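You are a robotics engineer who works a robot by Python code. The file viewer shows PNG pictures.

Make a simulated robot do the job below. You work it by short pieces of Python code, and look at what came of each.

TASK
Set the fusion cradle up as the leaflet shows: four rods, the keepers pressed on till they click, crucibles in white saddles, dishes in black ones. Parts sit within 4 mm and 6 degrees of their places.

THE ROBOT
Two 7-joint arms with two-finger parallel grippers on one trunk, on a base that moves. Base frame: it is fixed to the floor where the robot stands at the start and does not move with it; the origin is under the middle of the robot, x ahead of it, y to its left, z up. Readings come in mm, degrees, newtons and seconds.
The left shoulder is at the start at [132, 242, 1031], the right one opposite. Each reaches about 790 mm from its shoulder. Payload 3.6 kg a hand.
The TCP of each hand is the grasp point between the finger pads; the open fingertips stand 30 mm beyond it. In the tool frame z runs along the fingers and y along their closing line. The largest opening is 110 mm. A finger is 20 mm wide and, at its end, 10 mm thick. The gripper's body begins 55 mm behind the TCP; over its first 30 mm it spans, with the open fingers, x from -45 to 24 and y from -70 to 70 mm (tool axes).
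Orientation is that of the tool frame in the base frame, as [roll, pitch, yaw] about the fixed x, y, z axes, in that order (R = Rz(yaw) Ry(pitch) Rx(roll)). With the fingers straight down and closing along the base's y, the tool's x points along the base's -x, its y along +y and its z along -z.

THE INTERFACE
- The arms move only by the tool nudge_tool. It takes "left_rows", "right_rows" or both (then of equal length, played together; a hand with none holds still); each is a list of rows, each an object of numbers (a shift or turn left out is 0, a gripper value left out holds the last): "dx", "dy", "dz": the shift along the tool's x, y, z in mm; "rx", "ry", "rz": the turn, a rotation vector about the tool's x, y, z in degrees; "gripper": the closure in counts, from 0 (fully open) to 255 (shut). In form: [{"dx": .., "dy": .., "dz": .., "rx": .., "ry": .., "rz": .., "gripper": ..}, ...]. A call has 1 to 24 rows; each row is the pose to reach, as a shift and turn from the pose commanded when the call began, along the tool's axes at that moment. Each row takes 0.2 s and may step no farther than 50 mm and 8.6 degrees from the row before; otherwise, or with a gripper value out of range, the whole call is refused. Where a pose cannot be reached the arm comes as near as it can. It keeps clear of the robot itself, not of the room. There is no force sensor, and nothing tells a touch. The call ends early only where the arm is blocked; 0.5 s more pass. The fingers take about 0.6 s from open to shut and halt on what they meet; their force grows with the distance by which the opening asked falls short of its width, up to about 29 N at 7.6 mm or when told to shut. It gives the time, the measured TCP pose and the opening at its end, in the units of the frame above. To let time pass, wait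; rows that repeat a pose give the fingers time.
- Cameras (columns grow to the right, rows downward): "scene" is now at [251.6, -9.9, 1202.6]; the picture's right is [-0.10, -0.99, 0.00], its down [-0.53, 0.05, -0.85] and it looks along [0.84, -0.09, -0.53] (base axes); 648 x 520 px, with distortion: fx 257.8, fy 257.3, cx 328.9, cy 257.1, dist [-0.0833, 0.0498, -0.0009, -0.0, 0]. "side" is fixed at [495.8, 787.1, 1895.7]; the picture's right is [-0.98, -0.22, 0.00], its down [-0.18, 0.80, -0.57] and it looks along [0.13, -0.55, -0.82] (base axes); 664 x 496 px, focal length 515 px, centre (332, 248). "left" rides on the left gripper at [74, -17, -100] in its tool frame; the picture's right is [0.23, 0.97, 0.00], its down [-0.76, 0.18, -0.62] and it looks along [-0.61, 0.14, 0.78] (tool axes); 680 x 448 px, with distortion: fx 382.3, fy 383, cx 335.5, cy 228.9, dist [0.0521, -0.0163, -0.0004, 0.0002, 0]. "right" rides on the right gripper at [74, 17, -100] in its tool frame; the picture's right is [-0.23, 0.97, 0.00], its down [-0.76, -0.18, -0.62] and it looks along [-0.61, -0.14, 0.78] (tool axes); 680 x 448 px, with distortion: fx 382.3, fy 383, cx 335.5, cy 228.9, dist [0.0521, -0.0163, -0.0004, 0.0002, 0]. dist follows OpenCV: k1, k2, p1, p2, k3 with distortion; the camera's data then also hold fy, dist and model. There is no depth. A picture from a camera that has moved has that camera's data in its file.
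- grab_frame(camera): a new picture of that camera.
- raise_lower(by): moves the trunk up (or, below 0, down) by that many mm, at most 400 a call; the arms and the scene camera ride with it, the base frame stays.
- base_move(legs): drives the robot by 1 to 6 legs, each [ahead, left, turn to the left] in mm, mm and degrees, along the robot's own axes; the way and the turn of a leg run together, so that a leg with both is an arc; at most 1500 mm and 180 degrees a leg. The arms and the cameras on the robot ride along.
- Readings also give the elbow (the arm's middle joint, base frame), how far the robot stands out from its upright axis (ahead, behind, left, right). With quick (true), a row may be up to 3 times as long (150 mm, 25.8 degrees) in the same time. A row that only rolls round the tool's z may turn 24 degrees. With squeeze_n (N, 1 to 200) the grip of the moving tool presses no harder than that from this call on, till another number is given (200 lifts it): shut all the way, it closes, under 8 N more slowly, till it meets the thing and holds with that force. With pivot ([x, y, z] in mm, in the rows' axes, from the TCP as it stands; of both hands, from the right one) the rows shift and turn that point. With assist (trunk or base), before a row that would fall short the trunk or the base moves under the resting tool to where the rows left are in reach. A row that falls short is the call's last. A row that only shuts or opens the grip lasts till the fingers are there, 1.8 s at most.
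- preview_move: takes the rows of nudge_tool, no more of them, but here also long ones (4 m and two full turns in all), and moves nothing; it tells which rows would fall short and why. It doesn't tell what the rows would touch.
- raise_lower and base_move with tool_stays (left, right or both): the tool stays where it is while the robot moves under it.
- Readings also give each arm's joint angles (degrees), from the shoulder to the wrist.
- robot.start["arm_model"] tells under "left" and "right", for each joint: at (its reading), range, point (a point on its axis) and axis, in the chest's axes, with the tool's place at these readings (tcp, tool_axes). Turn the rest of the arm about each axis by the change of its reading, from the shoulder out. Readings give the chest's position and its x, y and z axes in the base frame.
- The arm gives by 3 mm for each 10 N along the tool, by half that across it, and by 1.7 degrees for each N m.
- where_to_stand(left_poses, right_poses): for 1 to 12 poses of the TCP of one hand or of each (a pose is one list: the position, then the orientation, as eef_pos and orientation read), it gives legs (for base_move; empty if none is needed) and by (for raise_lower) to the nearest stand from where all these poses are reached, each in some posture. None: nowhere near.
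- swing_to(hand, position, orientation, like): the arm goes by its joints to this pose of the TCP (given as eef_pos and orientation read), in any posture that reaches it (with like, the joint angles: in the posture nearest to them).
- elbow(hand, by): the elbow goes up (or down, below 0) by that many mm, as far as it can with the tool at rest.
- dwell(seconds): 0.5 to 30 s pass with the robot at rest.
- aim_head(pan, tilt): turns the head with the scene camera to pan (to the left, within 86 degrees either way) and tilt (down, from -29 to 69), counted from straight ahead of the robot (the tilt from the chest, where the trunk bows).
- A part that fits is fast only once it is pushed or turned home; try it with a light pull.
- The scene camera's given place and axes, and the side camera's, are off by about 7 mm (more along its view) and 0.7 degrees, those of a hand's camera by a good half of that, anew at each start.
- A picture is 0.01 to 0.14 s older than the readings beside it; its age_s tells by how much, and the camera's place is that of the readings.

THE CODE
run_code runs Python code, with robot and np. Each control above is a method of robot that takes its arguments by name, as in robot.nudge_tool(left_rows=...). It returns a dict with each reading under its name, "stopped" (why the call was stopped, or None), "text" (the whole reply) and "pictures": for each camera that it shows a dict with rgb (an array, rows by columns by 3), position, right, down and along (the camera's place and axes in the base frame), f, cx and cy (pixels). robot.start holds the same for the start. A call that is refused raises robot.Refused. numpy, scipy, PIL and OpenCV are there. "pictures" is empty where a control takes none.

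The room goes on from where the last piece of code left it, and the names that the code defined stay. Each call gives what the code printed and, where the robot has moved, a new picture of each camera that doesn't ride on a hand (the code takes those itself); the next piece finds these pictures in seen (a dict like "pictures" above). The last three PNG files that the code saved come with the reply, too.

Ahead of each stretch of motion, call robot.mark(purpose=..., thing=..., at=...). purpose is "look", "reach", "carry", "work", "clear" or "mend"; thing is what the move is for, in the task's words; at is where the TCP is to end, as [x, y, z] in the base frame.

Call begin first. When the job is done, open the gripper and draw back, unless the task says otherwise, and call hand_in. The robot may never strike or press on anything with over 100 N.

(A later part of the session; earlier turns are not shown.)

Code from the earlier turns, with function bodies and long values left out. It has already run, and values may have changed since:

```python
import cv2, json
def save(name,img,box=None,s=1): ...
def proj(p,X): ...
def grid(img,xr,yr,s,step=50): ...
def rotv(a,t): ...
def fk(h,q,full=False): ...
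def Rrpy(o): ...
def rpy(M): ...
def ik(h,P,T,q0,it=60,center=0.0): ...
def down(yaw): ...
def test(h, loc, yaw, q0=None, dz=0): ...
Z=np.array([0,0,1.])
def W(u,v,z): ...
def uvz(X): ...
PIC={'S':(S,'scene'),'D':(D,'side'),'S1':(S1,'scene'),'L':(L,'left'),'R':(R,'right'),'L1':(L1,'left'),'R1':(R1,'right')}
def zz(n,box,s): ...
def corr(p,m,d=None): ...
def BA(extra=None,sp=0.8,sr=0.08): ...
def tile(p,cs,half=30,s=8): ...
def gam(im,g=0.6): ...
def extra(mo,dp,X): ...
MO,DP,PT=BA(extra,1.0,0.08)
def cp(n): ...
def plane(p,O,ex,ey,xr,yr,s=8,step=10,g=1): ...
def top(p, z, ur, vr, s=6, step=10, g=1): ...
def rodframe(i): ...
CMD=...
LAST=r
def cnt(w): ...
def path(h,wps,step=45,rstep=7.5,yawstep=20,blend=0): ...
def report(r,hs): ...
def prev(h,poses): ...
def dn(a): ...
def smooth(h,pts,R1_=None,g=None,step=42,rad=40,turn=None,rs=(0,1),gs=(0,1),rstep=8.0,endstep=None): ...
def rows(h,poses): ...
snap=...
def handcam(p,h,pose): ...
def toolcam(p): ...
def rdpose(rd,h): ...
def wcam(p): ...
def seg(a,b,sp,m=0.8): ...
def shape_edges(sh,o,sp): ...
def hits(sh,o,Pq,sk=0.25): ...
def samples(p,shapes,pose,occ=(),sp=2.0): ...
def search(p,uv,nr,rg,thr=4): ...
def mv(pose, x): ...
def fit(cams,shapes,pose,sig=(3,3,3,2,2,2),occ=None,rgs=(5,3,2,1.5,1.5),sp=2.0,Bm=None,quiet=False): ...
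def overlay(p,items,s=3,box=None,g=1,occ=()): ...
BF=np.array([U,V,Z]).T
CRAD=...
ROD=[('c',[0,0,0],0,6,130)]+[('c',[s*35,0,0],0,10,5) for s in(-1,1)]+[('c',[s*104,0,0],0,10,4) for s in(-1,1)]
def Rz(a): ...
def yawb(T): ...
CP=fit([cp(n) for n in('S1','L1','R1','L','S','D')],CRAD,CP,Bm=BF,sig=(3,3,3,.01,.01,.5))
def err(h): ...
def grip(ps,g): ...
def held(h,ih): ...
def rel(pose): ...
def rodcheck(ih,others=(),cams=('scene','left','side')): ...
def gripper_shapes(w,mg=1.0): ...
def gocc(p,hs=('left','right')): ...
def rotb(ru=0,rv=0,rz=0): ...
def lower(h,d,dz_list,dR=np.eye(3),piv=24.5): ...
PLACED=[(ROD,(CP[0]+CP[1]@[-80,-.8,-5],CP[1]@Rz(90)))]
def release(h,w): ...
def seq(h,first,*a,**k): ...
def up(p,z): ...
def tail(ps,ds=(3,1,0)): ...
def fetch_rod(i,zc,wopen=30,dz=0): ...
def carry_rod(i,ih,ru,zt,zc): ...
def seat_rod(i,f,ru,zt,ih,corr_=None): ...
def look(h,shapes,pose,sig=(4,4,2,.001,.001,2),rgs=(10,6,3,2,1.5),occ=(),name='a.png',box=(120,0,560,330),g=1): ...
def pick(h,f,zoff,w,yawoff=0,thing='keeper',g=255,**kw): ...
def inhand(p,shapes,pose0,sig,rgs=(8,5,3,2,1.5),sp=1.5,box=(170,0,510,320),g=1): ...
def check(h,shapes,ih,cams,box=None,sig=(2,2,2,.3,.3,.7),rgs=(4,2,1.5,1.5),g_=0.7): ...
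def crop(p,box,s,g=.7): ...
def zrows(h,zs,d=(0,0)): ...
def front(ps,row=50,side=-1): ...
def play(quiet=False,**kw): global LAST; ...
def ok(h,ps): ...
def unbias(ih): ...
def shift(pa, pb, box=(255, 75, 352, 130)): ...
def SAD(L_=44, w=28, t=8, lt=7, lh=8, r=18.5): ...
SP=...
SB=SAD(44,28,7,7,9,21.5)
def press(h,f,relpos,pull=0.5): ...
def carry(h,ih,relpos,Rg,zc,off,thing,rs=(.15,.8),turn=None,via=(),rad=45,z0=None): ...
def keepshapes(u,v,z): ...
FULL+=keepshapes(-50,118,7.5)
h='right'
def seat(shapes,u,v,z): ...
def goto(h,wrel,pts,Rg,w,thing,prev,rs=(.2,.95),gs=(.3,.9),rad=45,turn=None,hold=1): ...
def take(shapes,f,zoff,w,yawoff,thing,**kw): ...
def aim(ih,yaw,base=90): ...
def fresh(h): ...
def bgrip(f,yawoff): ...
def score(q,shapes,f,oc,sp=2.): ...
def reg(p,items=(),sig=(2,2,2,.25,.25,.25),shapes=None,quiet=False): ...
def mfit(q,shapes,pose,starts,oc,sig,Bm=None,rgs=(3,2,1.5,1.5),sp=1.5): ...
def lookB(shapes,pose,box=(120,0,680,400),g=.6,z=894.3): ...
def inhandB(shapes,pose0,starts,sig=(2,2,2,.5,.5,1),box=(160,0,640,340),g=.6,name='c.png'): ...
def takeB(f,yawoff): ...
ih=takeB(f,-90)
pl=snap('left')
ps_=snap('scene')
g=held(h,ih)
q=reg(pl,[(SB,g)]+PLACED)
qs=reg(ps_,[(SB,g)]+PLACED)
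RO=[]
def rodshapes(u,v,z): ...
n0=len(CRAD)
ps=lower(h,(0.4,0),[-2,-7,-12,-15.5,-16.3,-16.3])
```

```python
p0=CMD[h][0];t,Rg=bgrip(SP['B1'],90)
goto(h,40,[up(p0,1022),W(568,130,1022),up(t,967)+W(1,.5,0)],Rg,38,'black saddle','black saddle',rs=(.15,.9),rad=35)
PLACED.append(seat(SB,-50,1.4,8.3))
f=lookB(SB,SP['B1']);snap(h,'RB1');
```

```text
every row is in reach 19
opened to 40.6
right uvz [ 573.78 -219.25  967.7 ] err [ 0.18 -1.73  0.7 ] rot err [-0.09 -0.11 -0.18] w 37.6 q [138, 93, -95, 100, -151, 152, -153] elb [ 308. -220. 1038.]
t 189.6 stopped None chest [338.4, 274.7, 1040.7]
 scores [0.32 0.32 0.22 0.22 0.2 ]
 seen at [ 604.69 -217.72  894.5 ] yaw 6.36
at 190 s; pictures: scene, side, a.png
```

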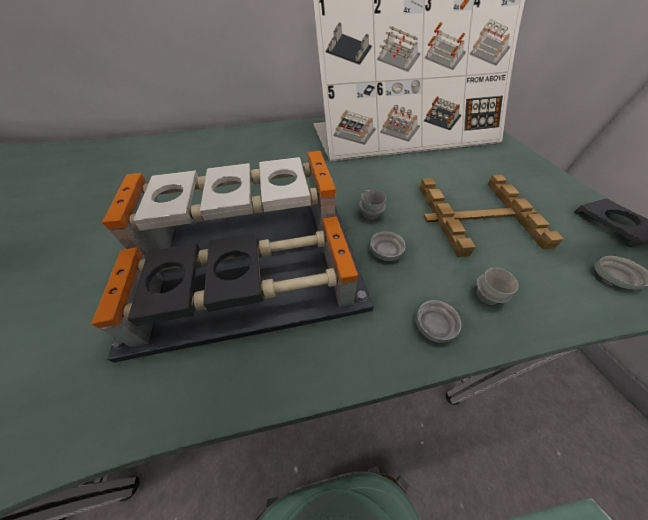

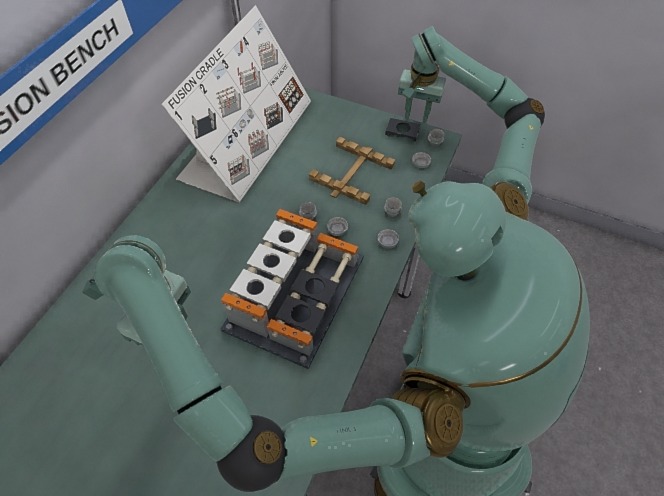

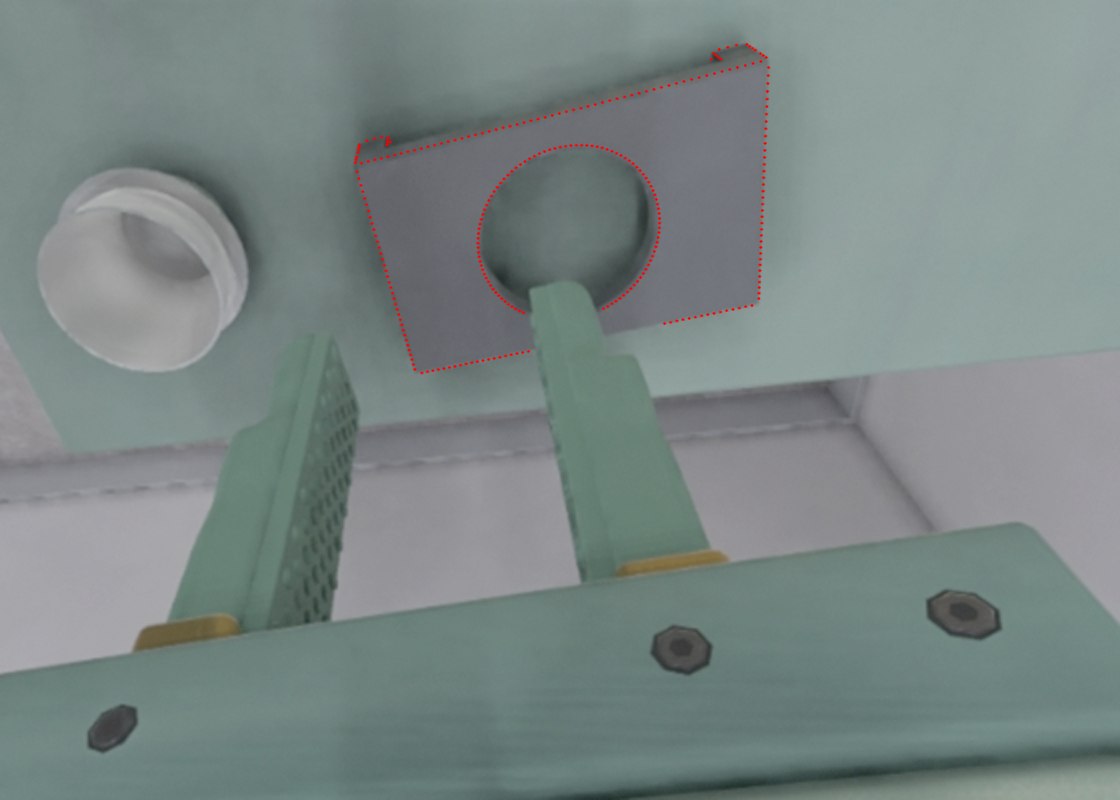

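```python
q1=wcam(PIC['RB1'][0]);q2=wcam(PIC['RW1'][0])
c=uvz(PT['cruc2']);c1=uvz(PT['cruc1'])
def vert(q,c,s=10,g=.8,zr=(872,922),xr=(-32,32)):
    d=W(c[0],c[1],0)-up(np.array(q['position']),0);d/=np.linalg.norm(d);ex=np.cross(d,Z)
    return plane(q,W(c[0],c[1],0),ex,Z,xr,zr,s,step=5,g=g)
save('a.png',np.hstack([top(q1,914.8,(c[0]-35,c[0]+35),(c[1]-35,c[1]+35),10,g=.9),top(q2,914.8,(c1[0]-35,c1[0]+35),(c1[1]-35,c1[1]+35),10,g=.9)]))
save('b.png',np.hstack([crop(PIC['RB1'][0],(130,70,260,200),6,1),crop(PIC['RW1'][0],(55,75,185,205),6,1)]))
ps_=snap('scene')
save('c.png',np.hstack([crop(ps_,(405,255,530,350),8,.7),crop(ps_,(340,175,435,270),8,.7)]))
```

```text
at 190 s; pictures: a.png, b.png, c.png
```

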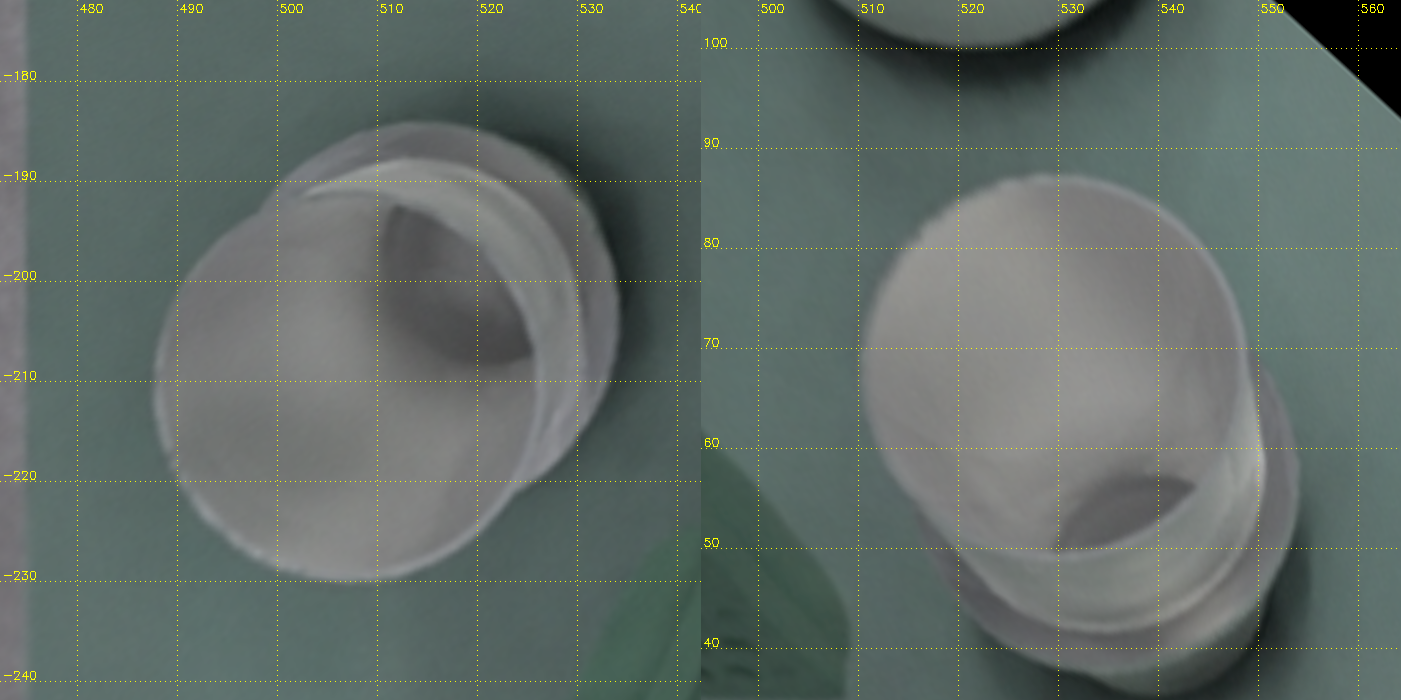

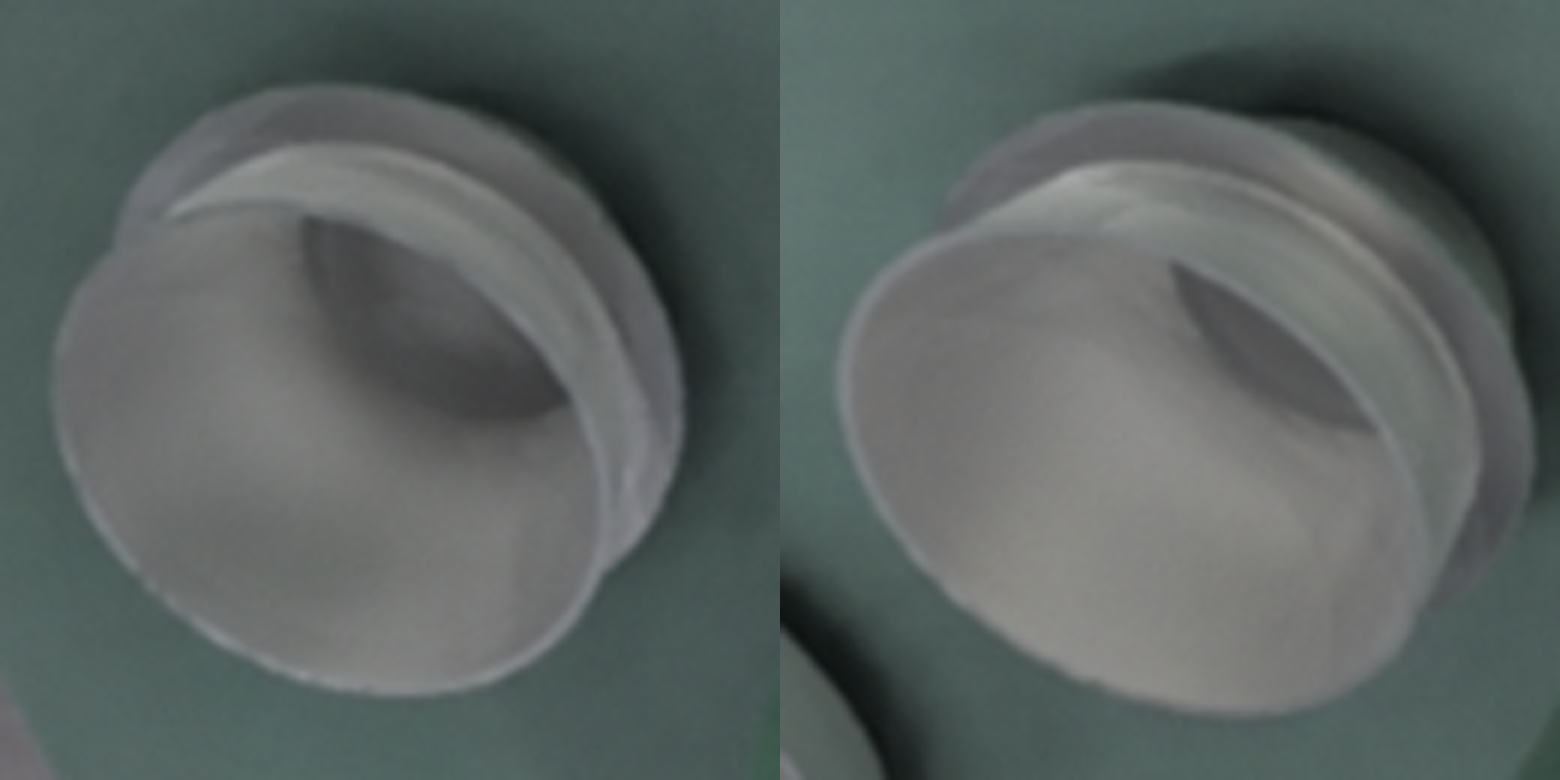

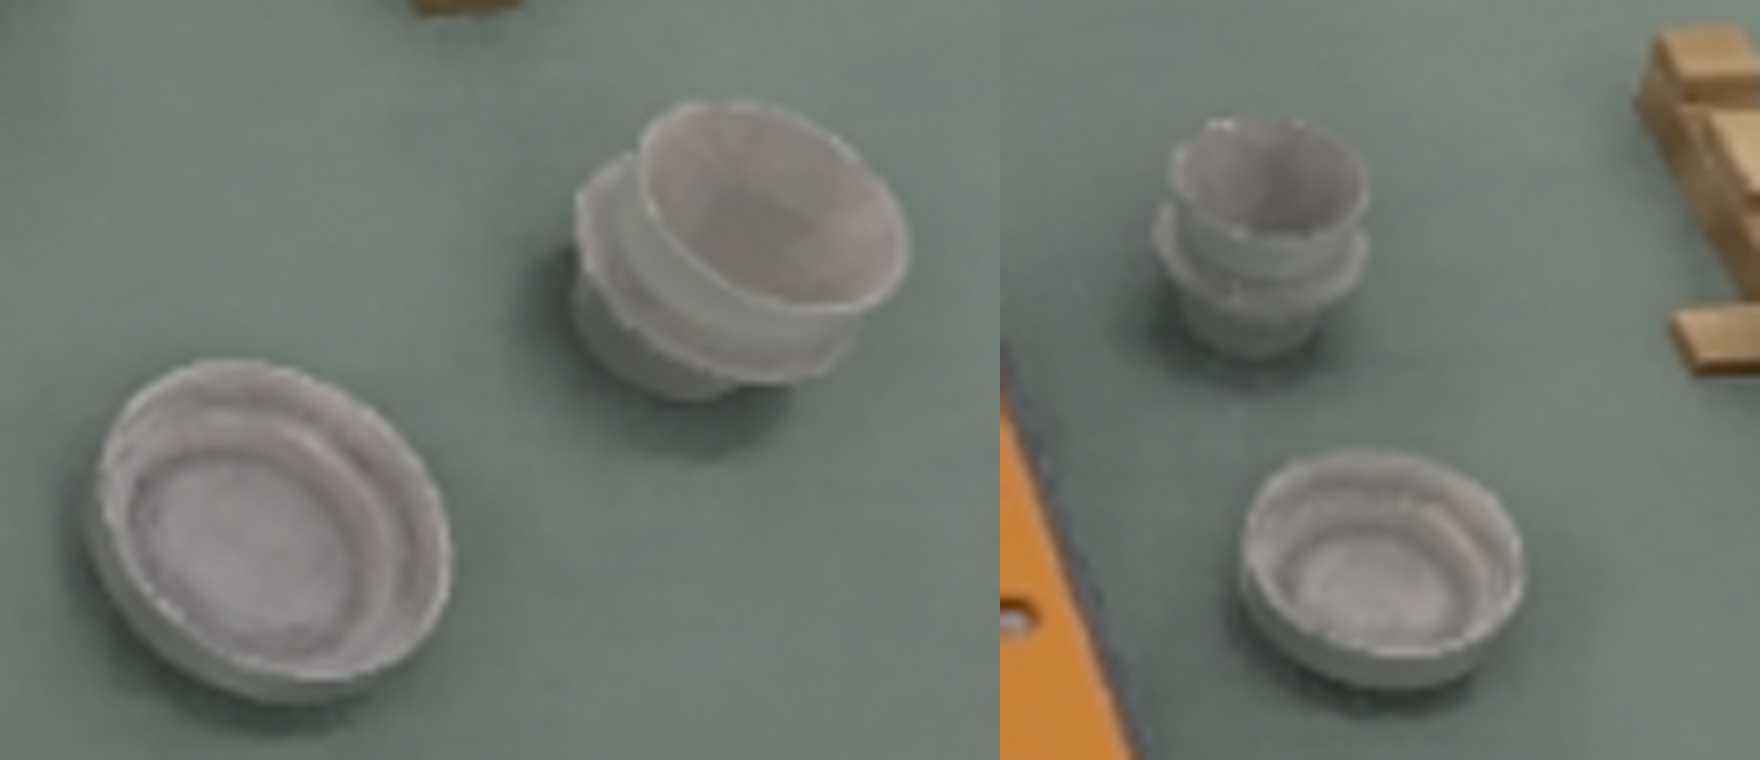

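```python
t,Rg=bgrip(f,90)
pick(h,(t,f[1]),19,38,yawoff=90,thing='black saddle')
ih=inhandB(SB,(np.array([-1.2,31,19.]),Rg.T@f[1]),[np.array([x,0,z]) for z in(-3,-1.5,0,1.5,3) for x in(-1,1)])
assert 23<LAST['right_width']<27 and abs(ih[0][0]+1.3)<1.5
offR=(1.6,1.0,-0.8)
carry(h,ih,(-50.3,-68.9,23),aim(ih,0),1025,offR,'black saddle',rs=(.15,.75),z0=985,via=[W(568,100,1025)],rad=35)
f=check(h,SB,ih,['right','left','scene'],g_=.6,rgs=(6,3,1.5,1.5),sig=(3,3,3,.3,.3,.7))
```

```text
right uvz [ 571.85 -220.84  909.6 ] err [-1.39 -1.01 -3.34] rot err [-0.   0.  -0.3] w 25.7 q [137, 97, -102, 103, -140, 135, -141] elb [ 296. -217. 1023.]
t 191.5 stopped None chest [340.0, 275.6, 1036.0]
 scores [0.45 0.45 0.44 0.41 0.4 ]
 in hand [-0.06 30.78 18.  ] [-0.16  0.21  0.43]
every row is in reach 20
right uvz [564.86 304.58 978.2 ] err [-0.15  0.37 -1.72] rot err [ 0.1  -0.2   0.04] w 25.7 q [117, 17, -72, 117, -121, 131, -35] elb [ 600.   30. 1089.]
t 195.9 stopped None chest [338.2, 275.3, 1039.5]
 reg right score 0.50 shift [-1.5  -2.21  0.5 ]
readings [-51.99 -69.48  22.19] yaw 0.04 up leans [-0.36 -0.31]
 fit dx [ 1.56  1.23 -0.75  0.31  0.03 -0.54] sd [0.09 0.22 0.22 0.26 0.25 0.24] n 231 med 0.27
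['right'] [-50.43 -68.25  21.44] yaw -0.50 up leans [-0.33 -0.62]
 fit dx [ 1.52  1.54 -0.51  0.21  0.05 -0.51] sd [0.09 0.19 0.19 0.23 0.22 0.23] n 511 med 0.32
['right', 'left', 'scene'] [-50.47 -67.94  21.68] yaw -0.48 up leans [-0.31 -0.52]
at 196 s; pictures: scene, side, c.png, a.png, b.png
```

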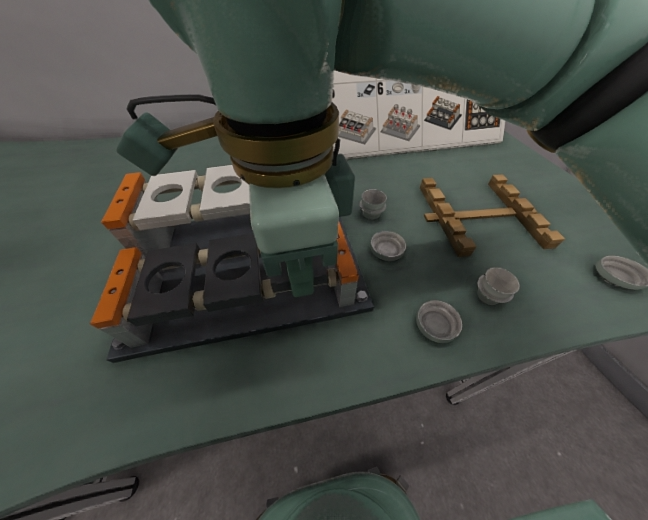

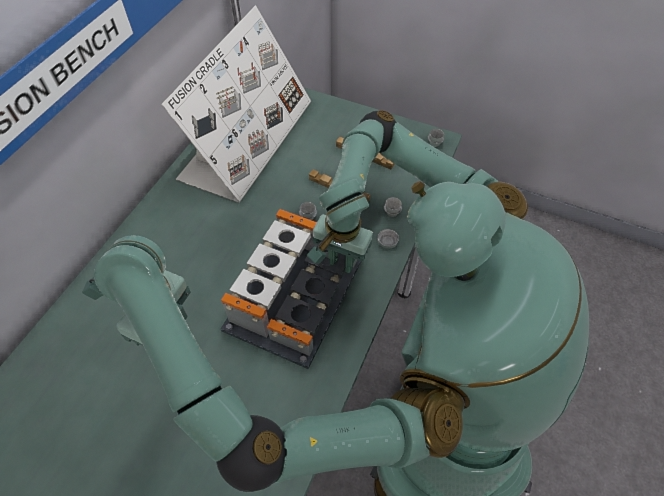

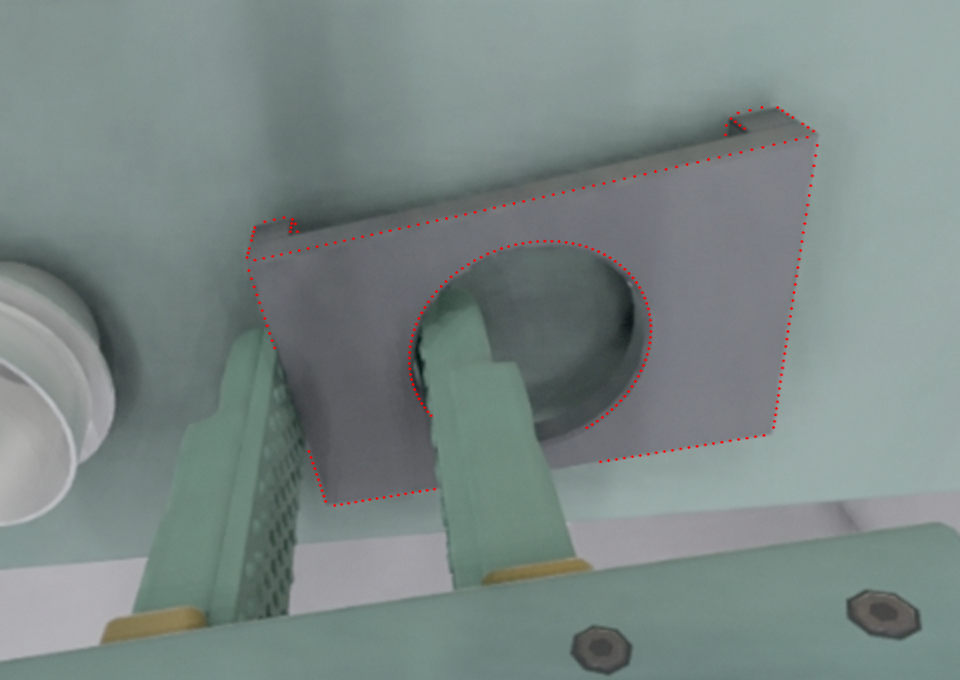

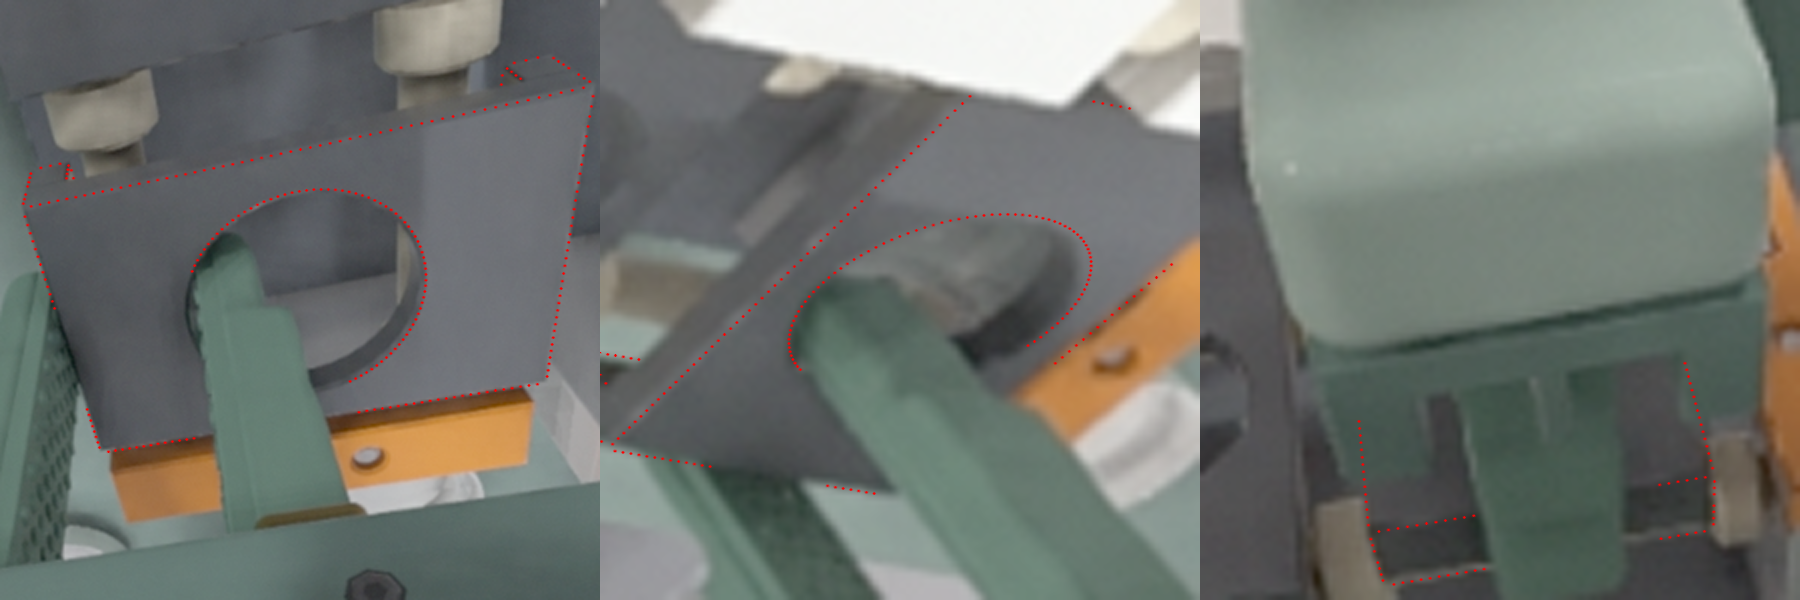

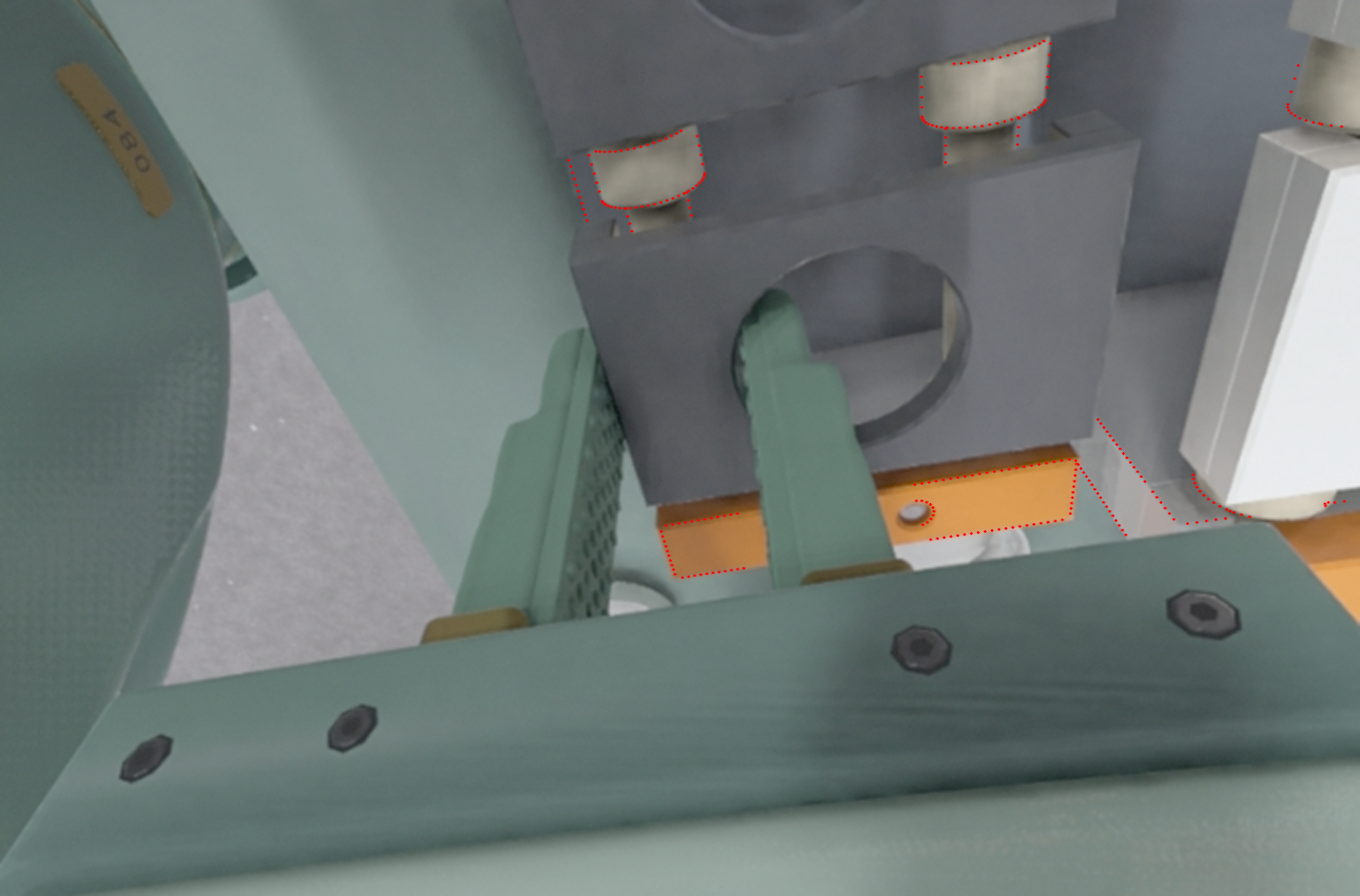

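```python
ps=lower(h,(0.2,-1.0),[-1,-5,-10,-12.8,-13.5,-13.5],rotb(0,0,.3))
robot.mark(purpose='carry',thing='black saddle',at=list(ps[-1][0]))
play(right=ps)
f=check(h,SB,ih,['right','left','scene'],g_=.6,rgs=(6,3,1.5,1.5),sig=(3,3,3,.3,.3,.7))
```

```text
right uvz [568.17 302.77 964.2 ] err [ 2.95 -0.44 -2.22] rot err [ 0.1  -0.2  -0.16] w 25.7 q [115, 17, -73, 118, -122, 130, -35] elb [ 600.   25. 1080.]
t 197.2 stopped None chest [338.2, 275.3, 1039.5]
 reg right score 0.51 shift [ 0.78 -2.37 -1.12]
readings [-48.69 -71.23   8.19] yaw 0.14 up leans [-0.36 -0.31]
 fit dx [-0.63  1.4   0.94  0.3  -0.08 -0.49] sd [0.13 0.26 0.34 0.27 0.27 0.38] n 217 med 0.38
['right'] [-49.32 -69.83   9.13] yaw -0.36 up leans [-0.44 -0.61]
 fit dx [-0.72  2.09  1.28 -0.08 -0.17 -0.4 ] sd [0.1  0.22 0.22 0.24 0.24 0.26] n 426 med 0.37
['right', 'left', 'scene'] [-49.41 -69.15   9.47] yaw -0.26 up leans [-0.52 -0.23]
at 197 s; pictures: scene, side, a.png, b.png
```

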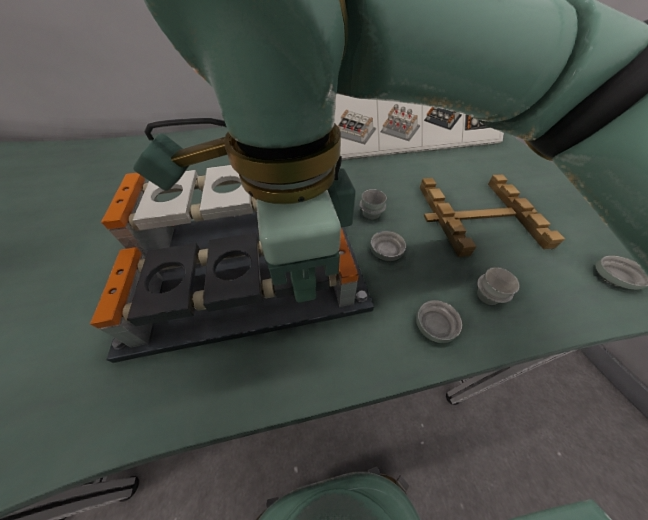

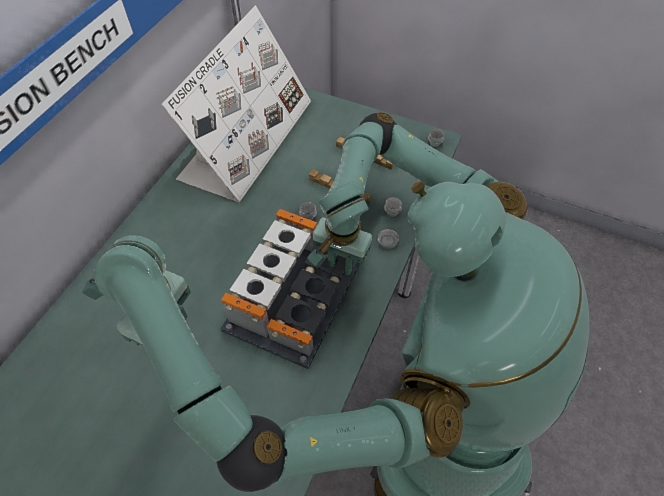

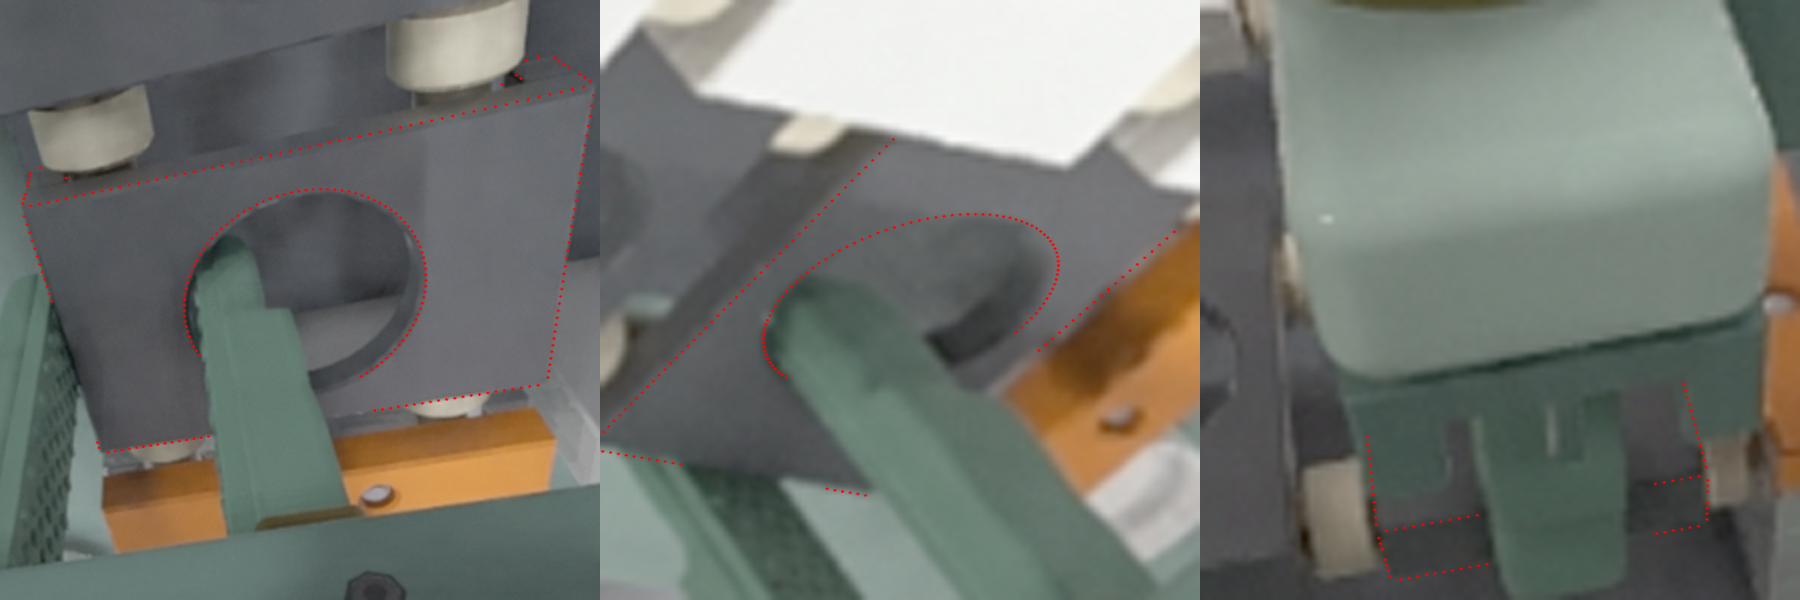

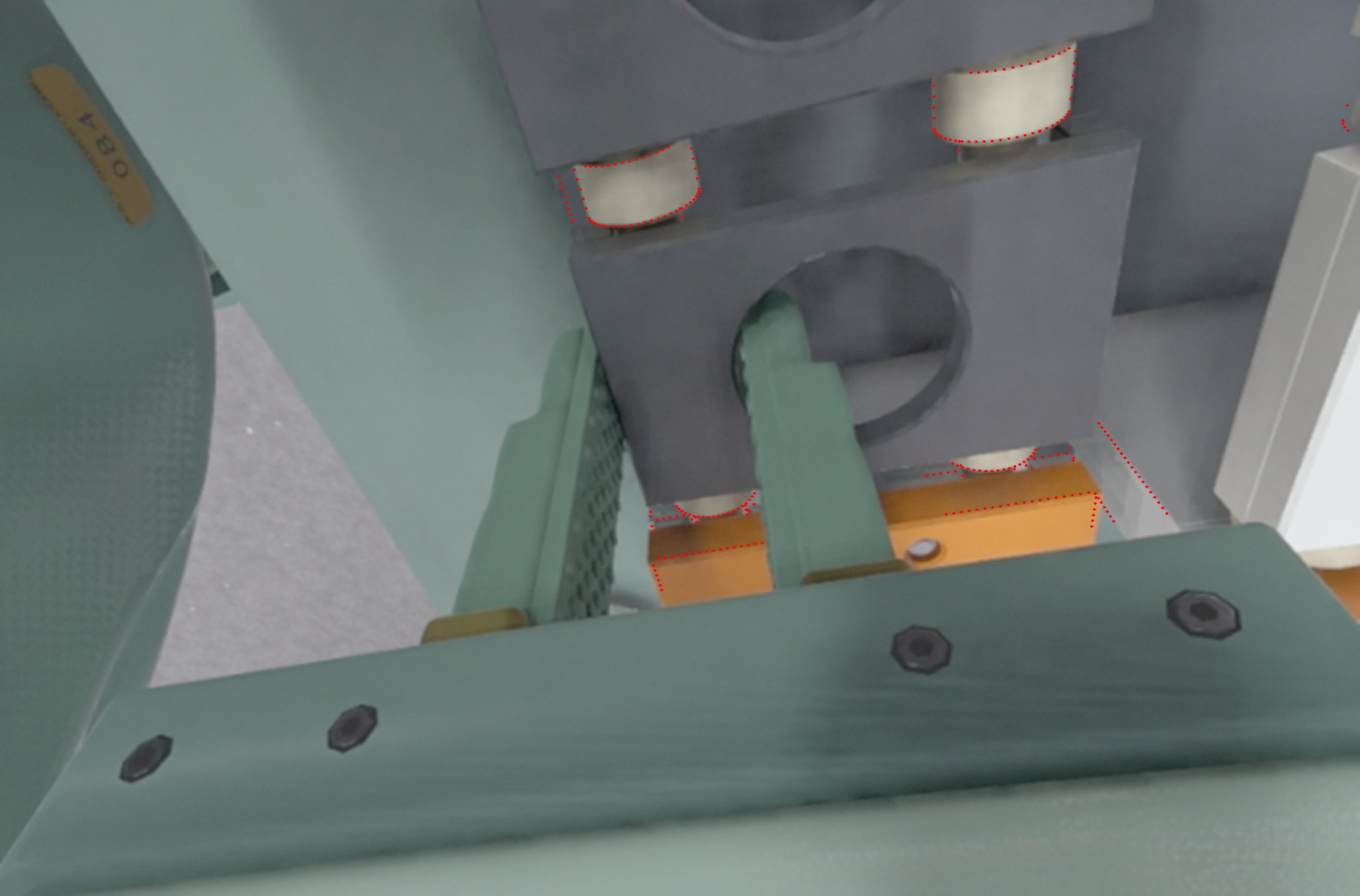

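```python
def CRU(r1=19.5,zf=-15.5,rf=21.9,rb=15,H=36.3): return [('o',[0,0,-1],2,r1,1,'t'),('c',[0,0,zf-1],2,rf,1,'t'),('c',[0,0,-8],2,18.3,7.5,'none')]
q1=wcam(PIC['RB1'][0]);q2=wcam(PIC['RW1'][0])
def circ(q,c,z,r,n=90):
    a=np.linspace(0,2*np.pi,n,endpoint=False);return proj(q,np.c_[c[0]+r*np.cos(a),c[1]+r*np.sin(a),np.full(n,z)])
def drawc(q,c,prof,box,s,g=1):
    im=crop(q,box,s,g).copy()
    for k,(z,r) in enumerate(prof):
        for u,v in circ(q,c,z,r): cv2.circle(im,(int((u-box[0]+.5)*s),int((v-box[1]+.5)*s)),1,[(255,0,0),(0,255,0),(0,100,255),(255,255,0)][k%4],-1)
    return im
prof=[(914.8,19.5),(898.5,21.9),(899.5,18),(878.5,15)]
save('a.png',np.hstack([drawc(q1,W(507.2,-210.5,0),prof,(130,70,260,200),6),drawc(q2,W(529.7,68.2,0),prof,(55,75,185,205),6)]))
c=uvz(PT['dish2'])
save('b.png',np.hstack([top(q2,893,(c[0]-35,c[0]+35),(c[1]-35,c[1]+35),10),cv2.resize(crop(q2,(485,0,680,195),4,1),(700,700))]))
```

```text
at 197 s; pictures: a.png, b.png
```

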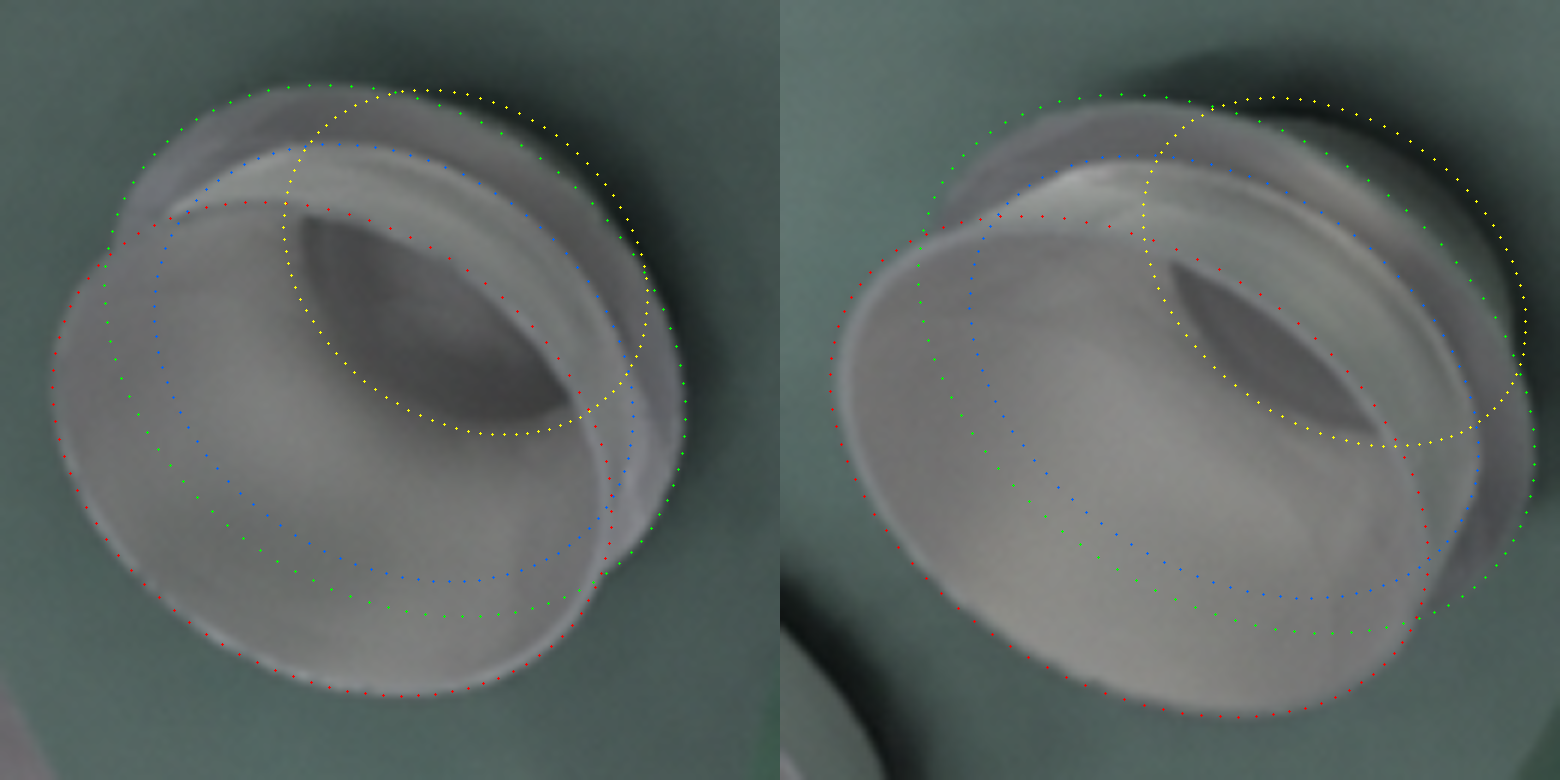

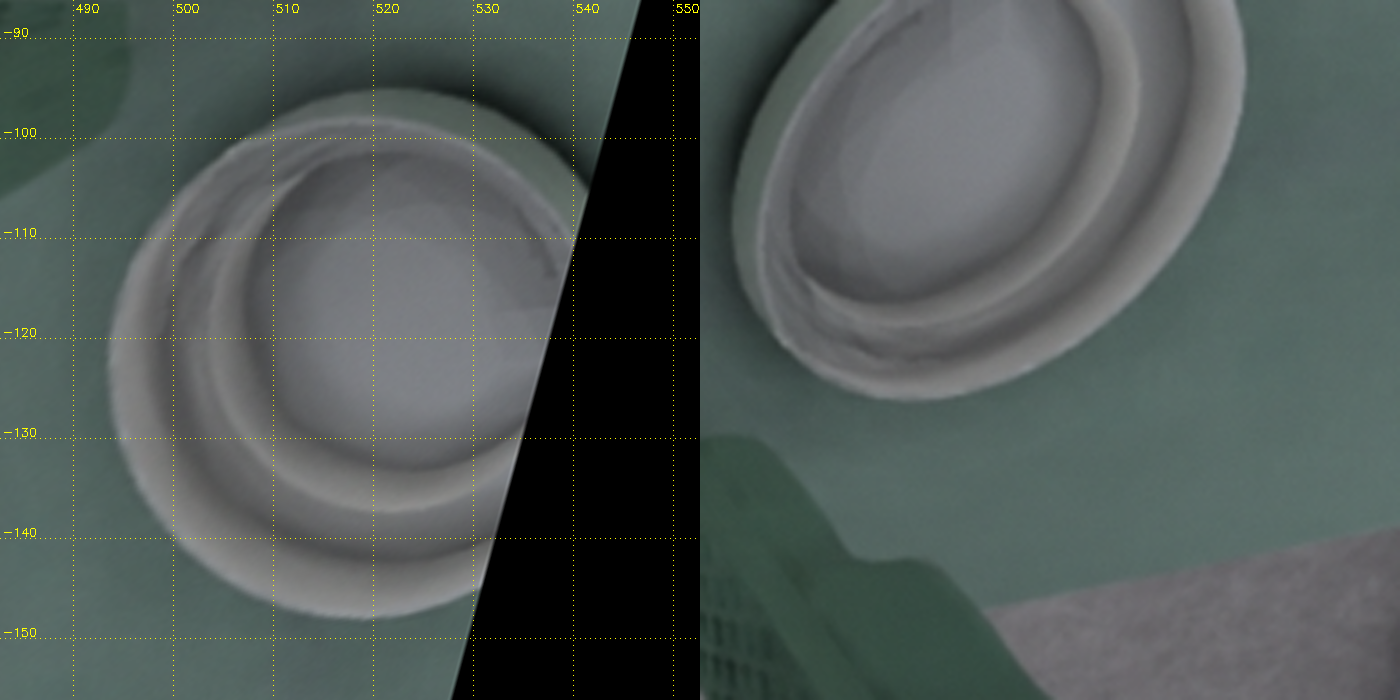

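```python
CRU=[('o',[0,0,-1],2,19.4,1,'t'),('o',[0,0,-17.3],2,21.9,1,'t'),('o',[0,0,-16.3],2,18.0,1,'t'),('c',[0,0,-7.6],2,17.8,7.4,'none')]
DISH=[('o',[0,0,-1],2,25,1,'t'),('o',[0,0,-9],2,25,1,'t'),('c',[0,0,-4.1],2,24.7,3.8,'none')]
p0=CMD[h][0];t=PT['cruc3']
goto(h,40,[up(p0,1034),up(t,1036)+W(-14,12,0),up(t,986)-W(1.5,1,0)],dn(90),56,'crucible','black saddle',rs=(.15,.9),gs=(.4,.9),rad=30)
PLACED.append(seat(SB,-49.6,-69.2,8.3))
def lookV(shapes,c,z,box=(200,0,520,300),g=.9):
    p=snap(h);q=wcam(p);oc=gocc(p)
    f=mfit(q,shapes,(up(c,z),CP[1].copy()),[W(a,b,0) for a in(-2,0,2) for b in(-4,-2,0,2)],oc,(4,4,1.,.001,.001,.001),Bm=BF,sp=1.2)
    print(' seen at',uvz(f[0]),' from tcp',uvz(f[0])-uvz(LAST[h+'_eef_pos']));save('a.png',overlay(q,[(shapes,f)],3,box,occ=oc,g=g));return f
f=lookV(CRU,t,914.5)
```

```text
every row is in reach 10
opened to 40.6
right uvz [713.75 165.94 984.1 ] err [ 0.7  -2.19 -1.9 ] rot err [ 0.1  0.1 -0.2] w 56.1 q [125, 36, -86, 96, -120, 127, -73] elb [ 558.  -69. 1108.]
t 200.0 stopped None chest [341.0, 275.3, 1033.7]
 scores [0.68 0.68 0.68 0.68 0.68]
 seen at [713.8  166.87 914.28]  from tcp [  0.05   0.94 -69.82]
at 200 s; pictures: scene, side, a.png
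```

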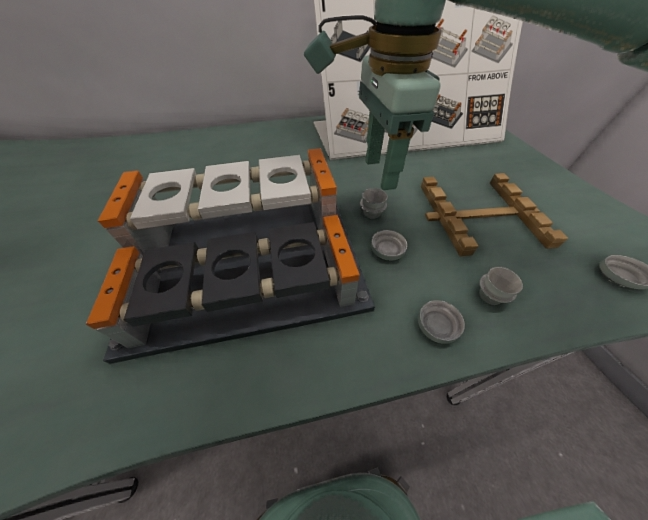

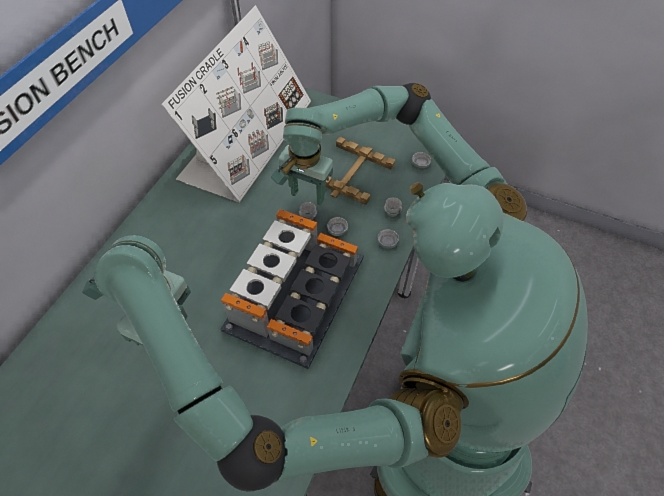

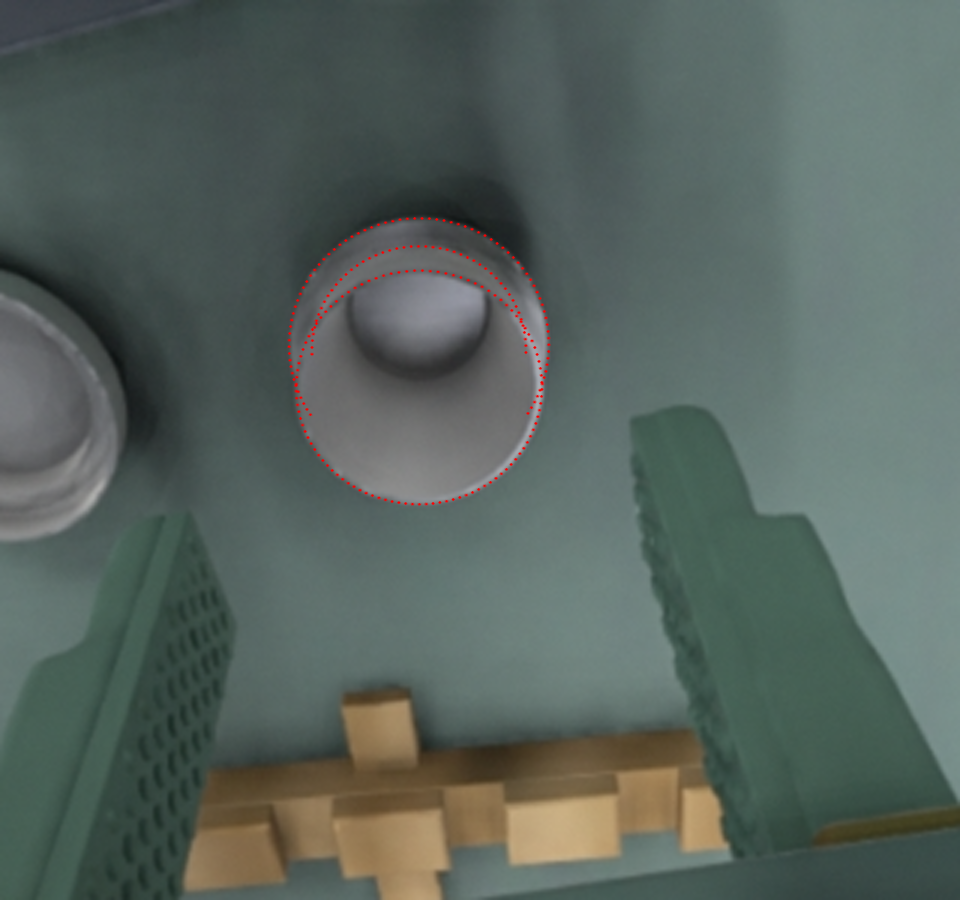

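```python
def takeV(shapes,f,zoff,w,thing,yaw=90,sq=10):
    pick(h,f,zoff,w,yawoff=yaw,thing=thing,squeeze_n=sq)
    R_=dn(yaw).T@f[1]
    return inhandB(shapes,(np.array([-.5,-.3,zoff]),R_),[np.array([x,0,z]) for z in(-3,-1.5,0,1.5,3) for x in(-2,0,2)],sig=(3,2,2,1,1,.001),box=(200,40,480,300),g=.9)
ih=takeV(CRU,f,19.5,56,'crucible')
```

```text
right uvz [713.75 166.45 932.9 ] err [ 0.52 -2.18 -2.4 ] rot err [0.1 0.  0. ] w 37.8 q [117, 37, -85, 100, -124, 123, -69] elb [ 561.  -73. 1074.]
t 202.8 stopped None chest [341.0, 275.3, 1037.0]
 scores [0.65 0.65 0.65 0.64 0.64]
 in hand [-0.47 -0.42 17.91] [-0.73  0.78 -0.  ]
at 203 s; pictures: scene, side, c.png
```

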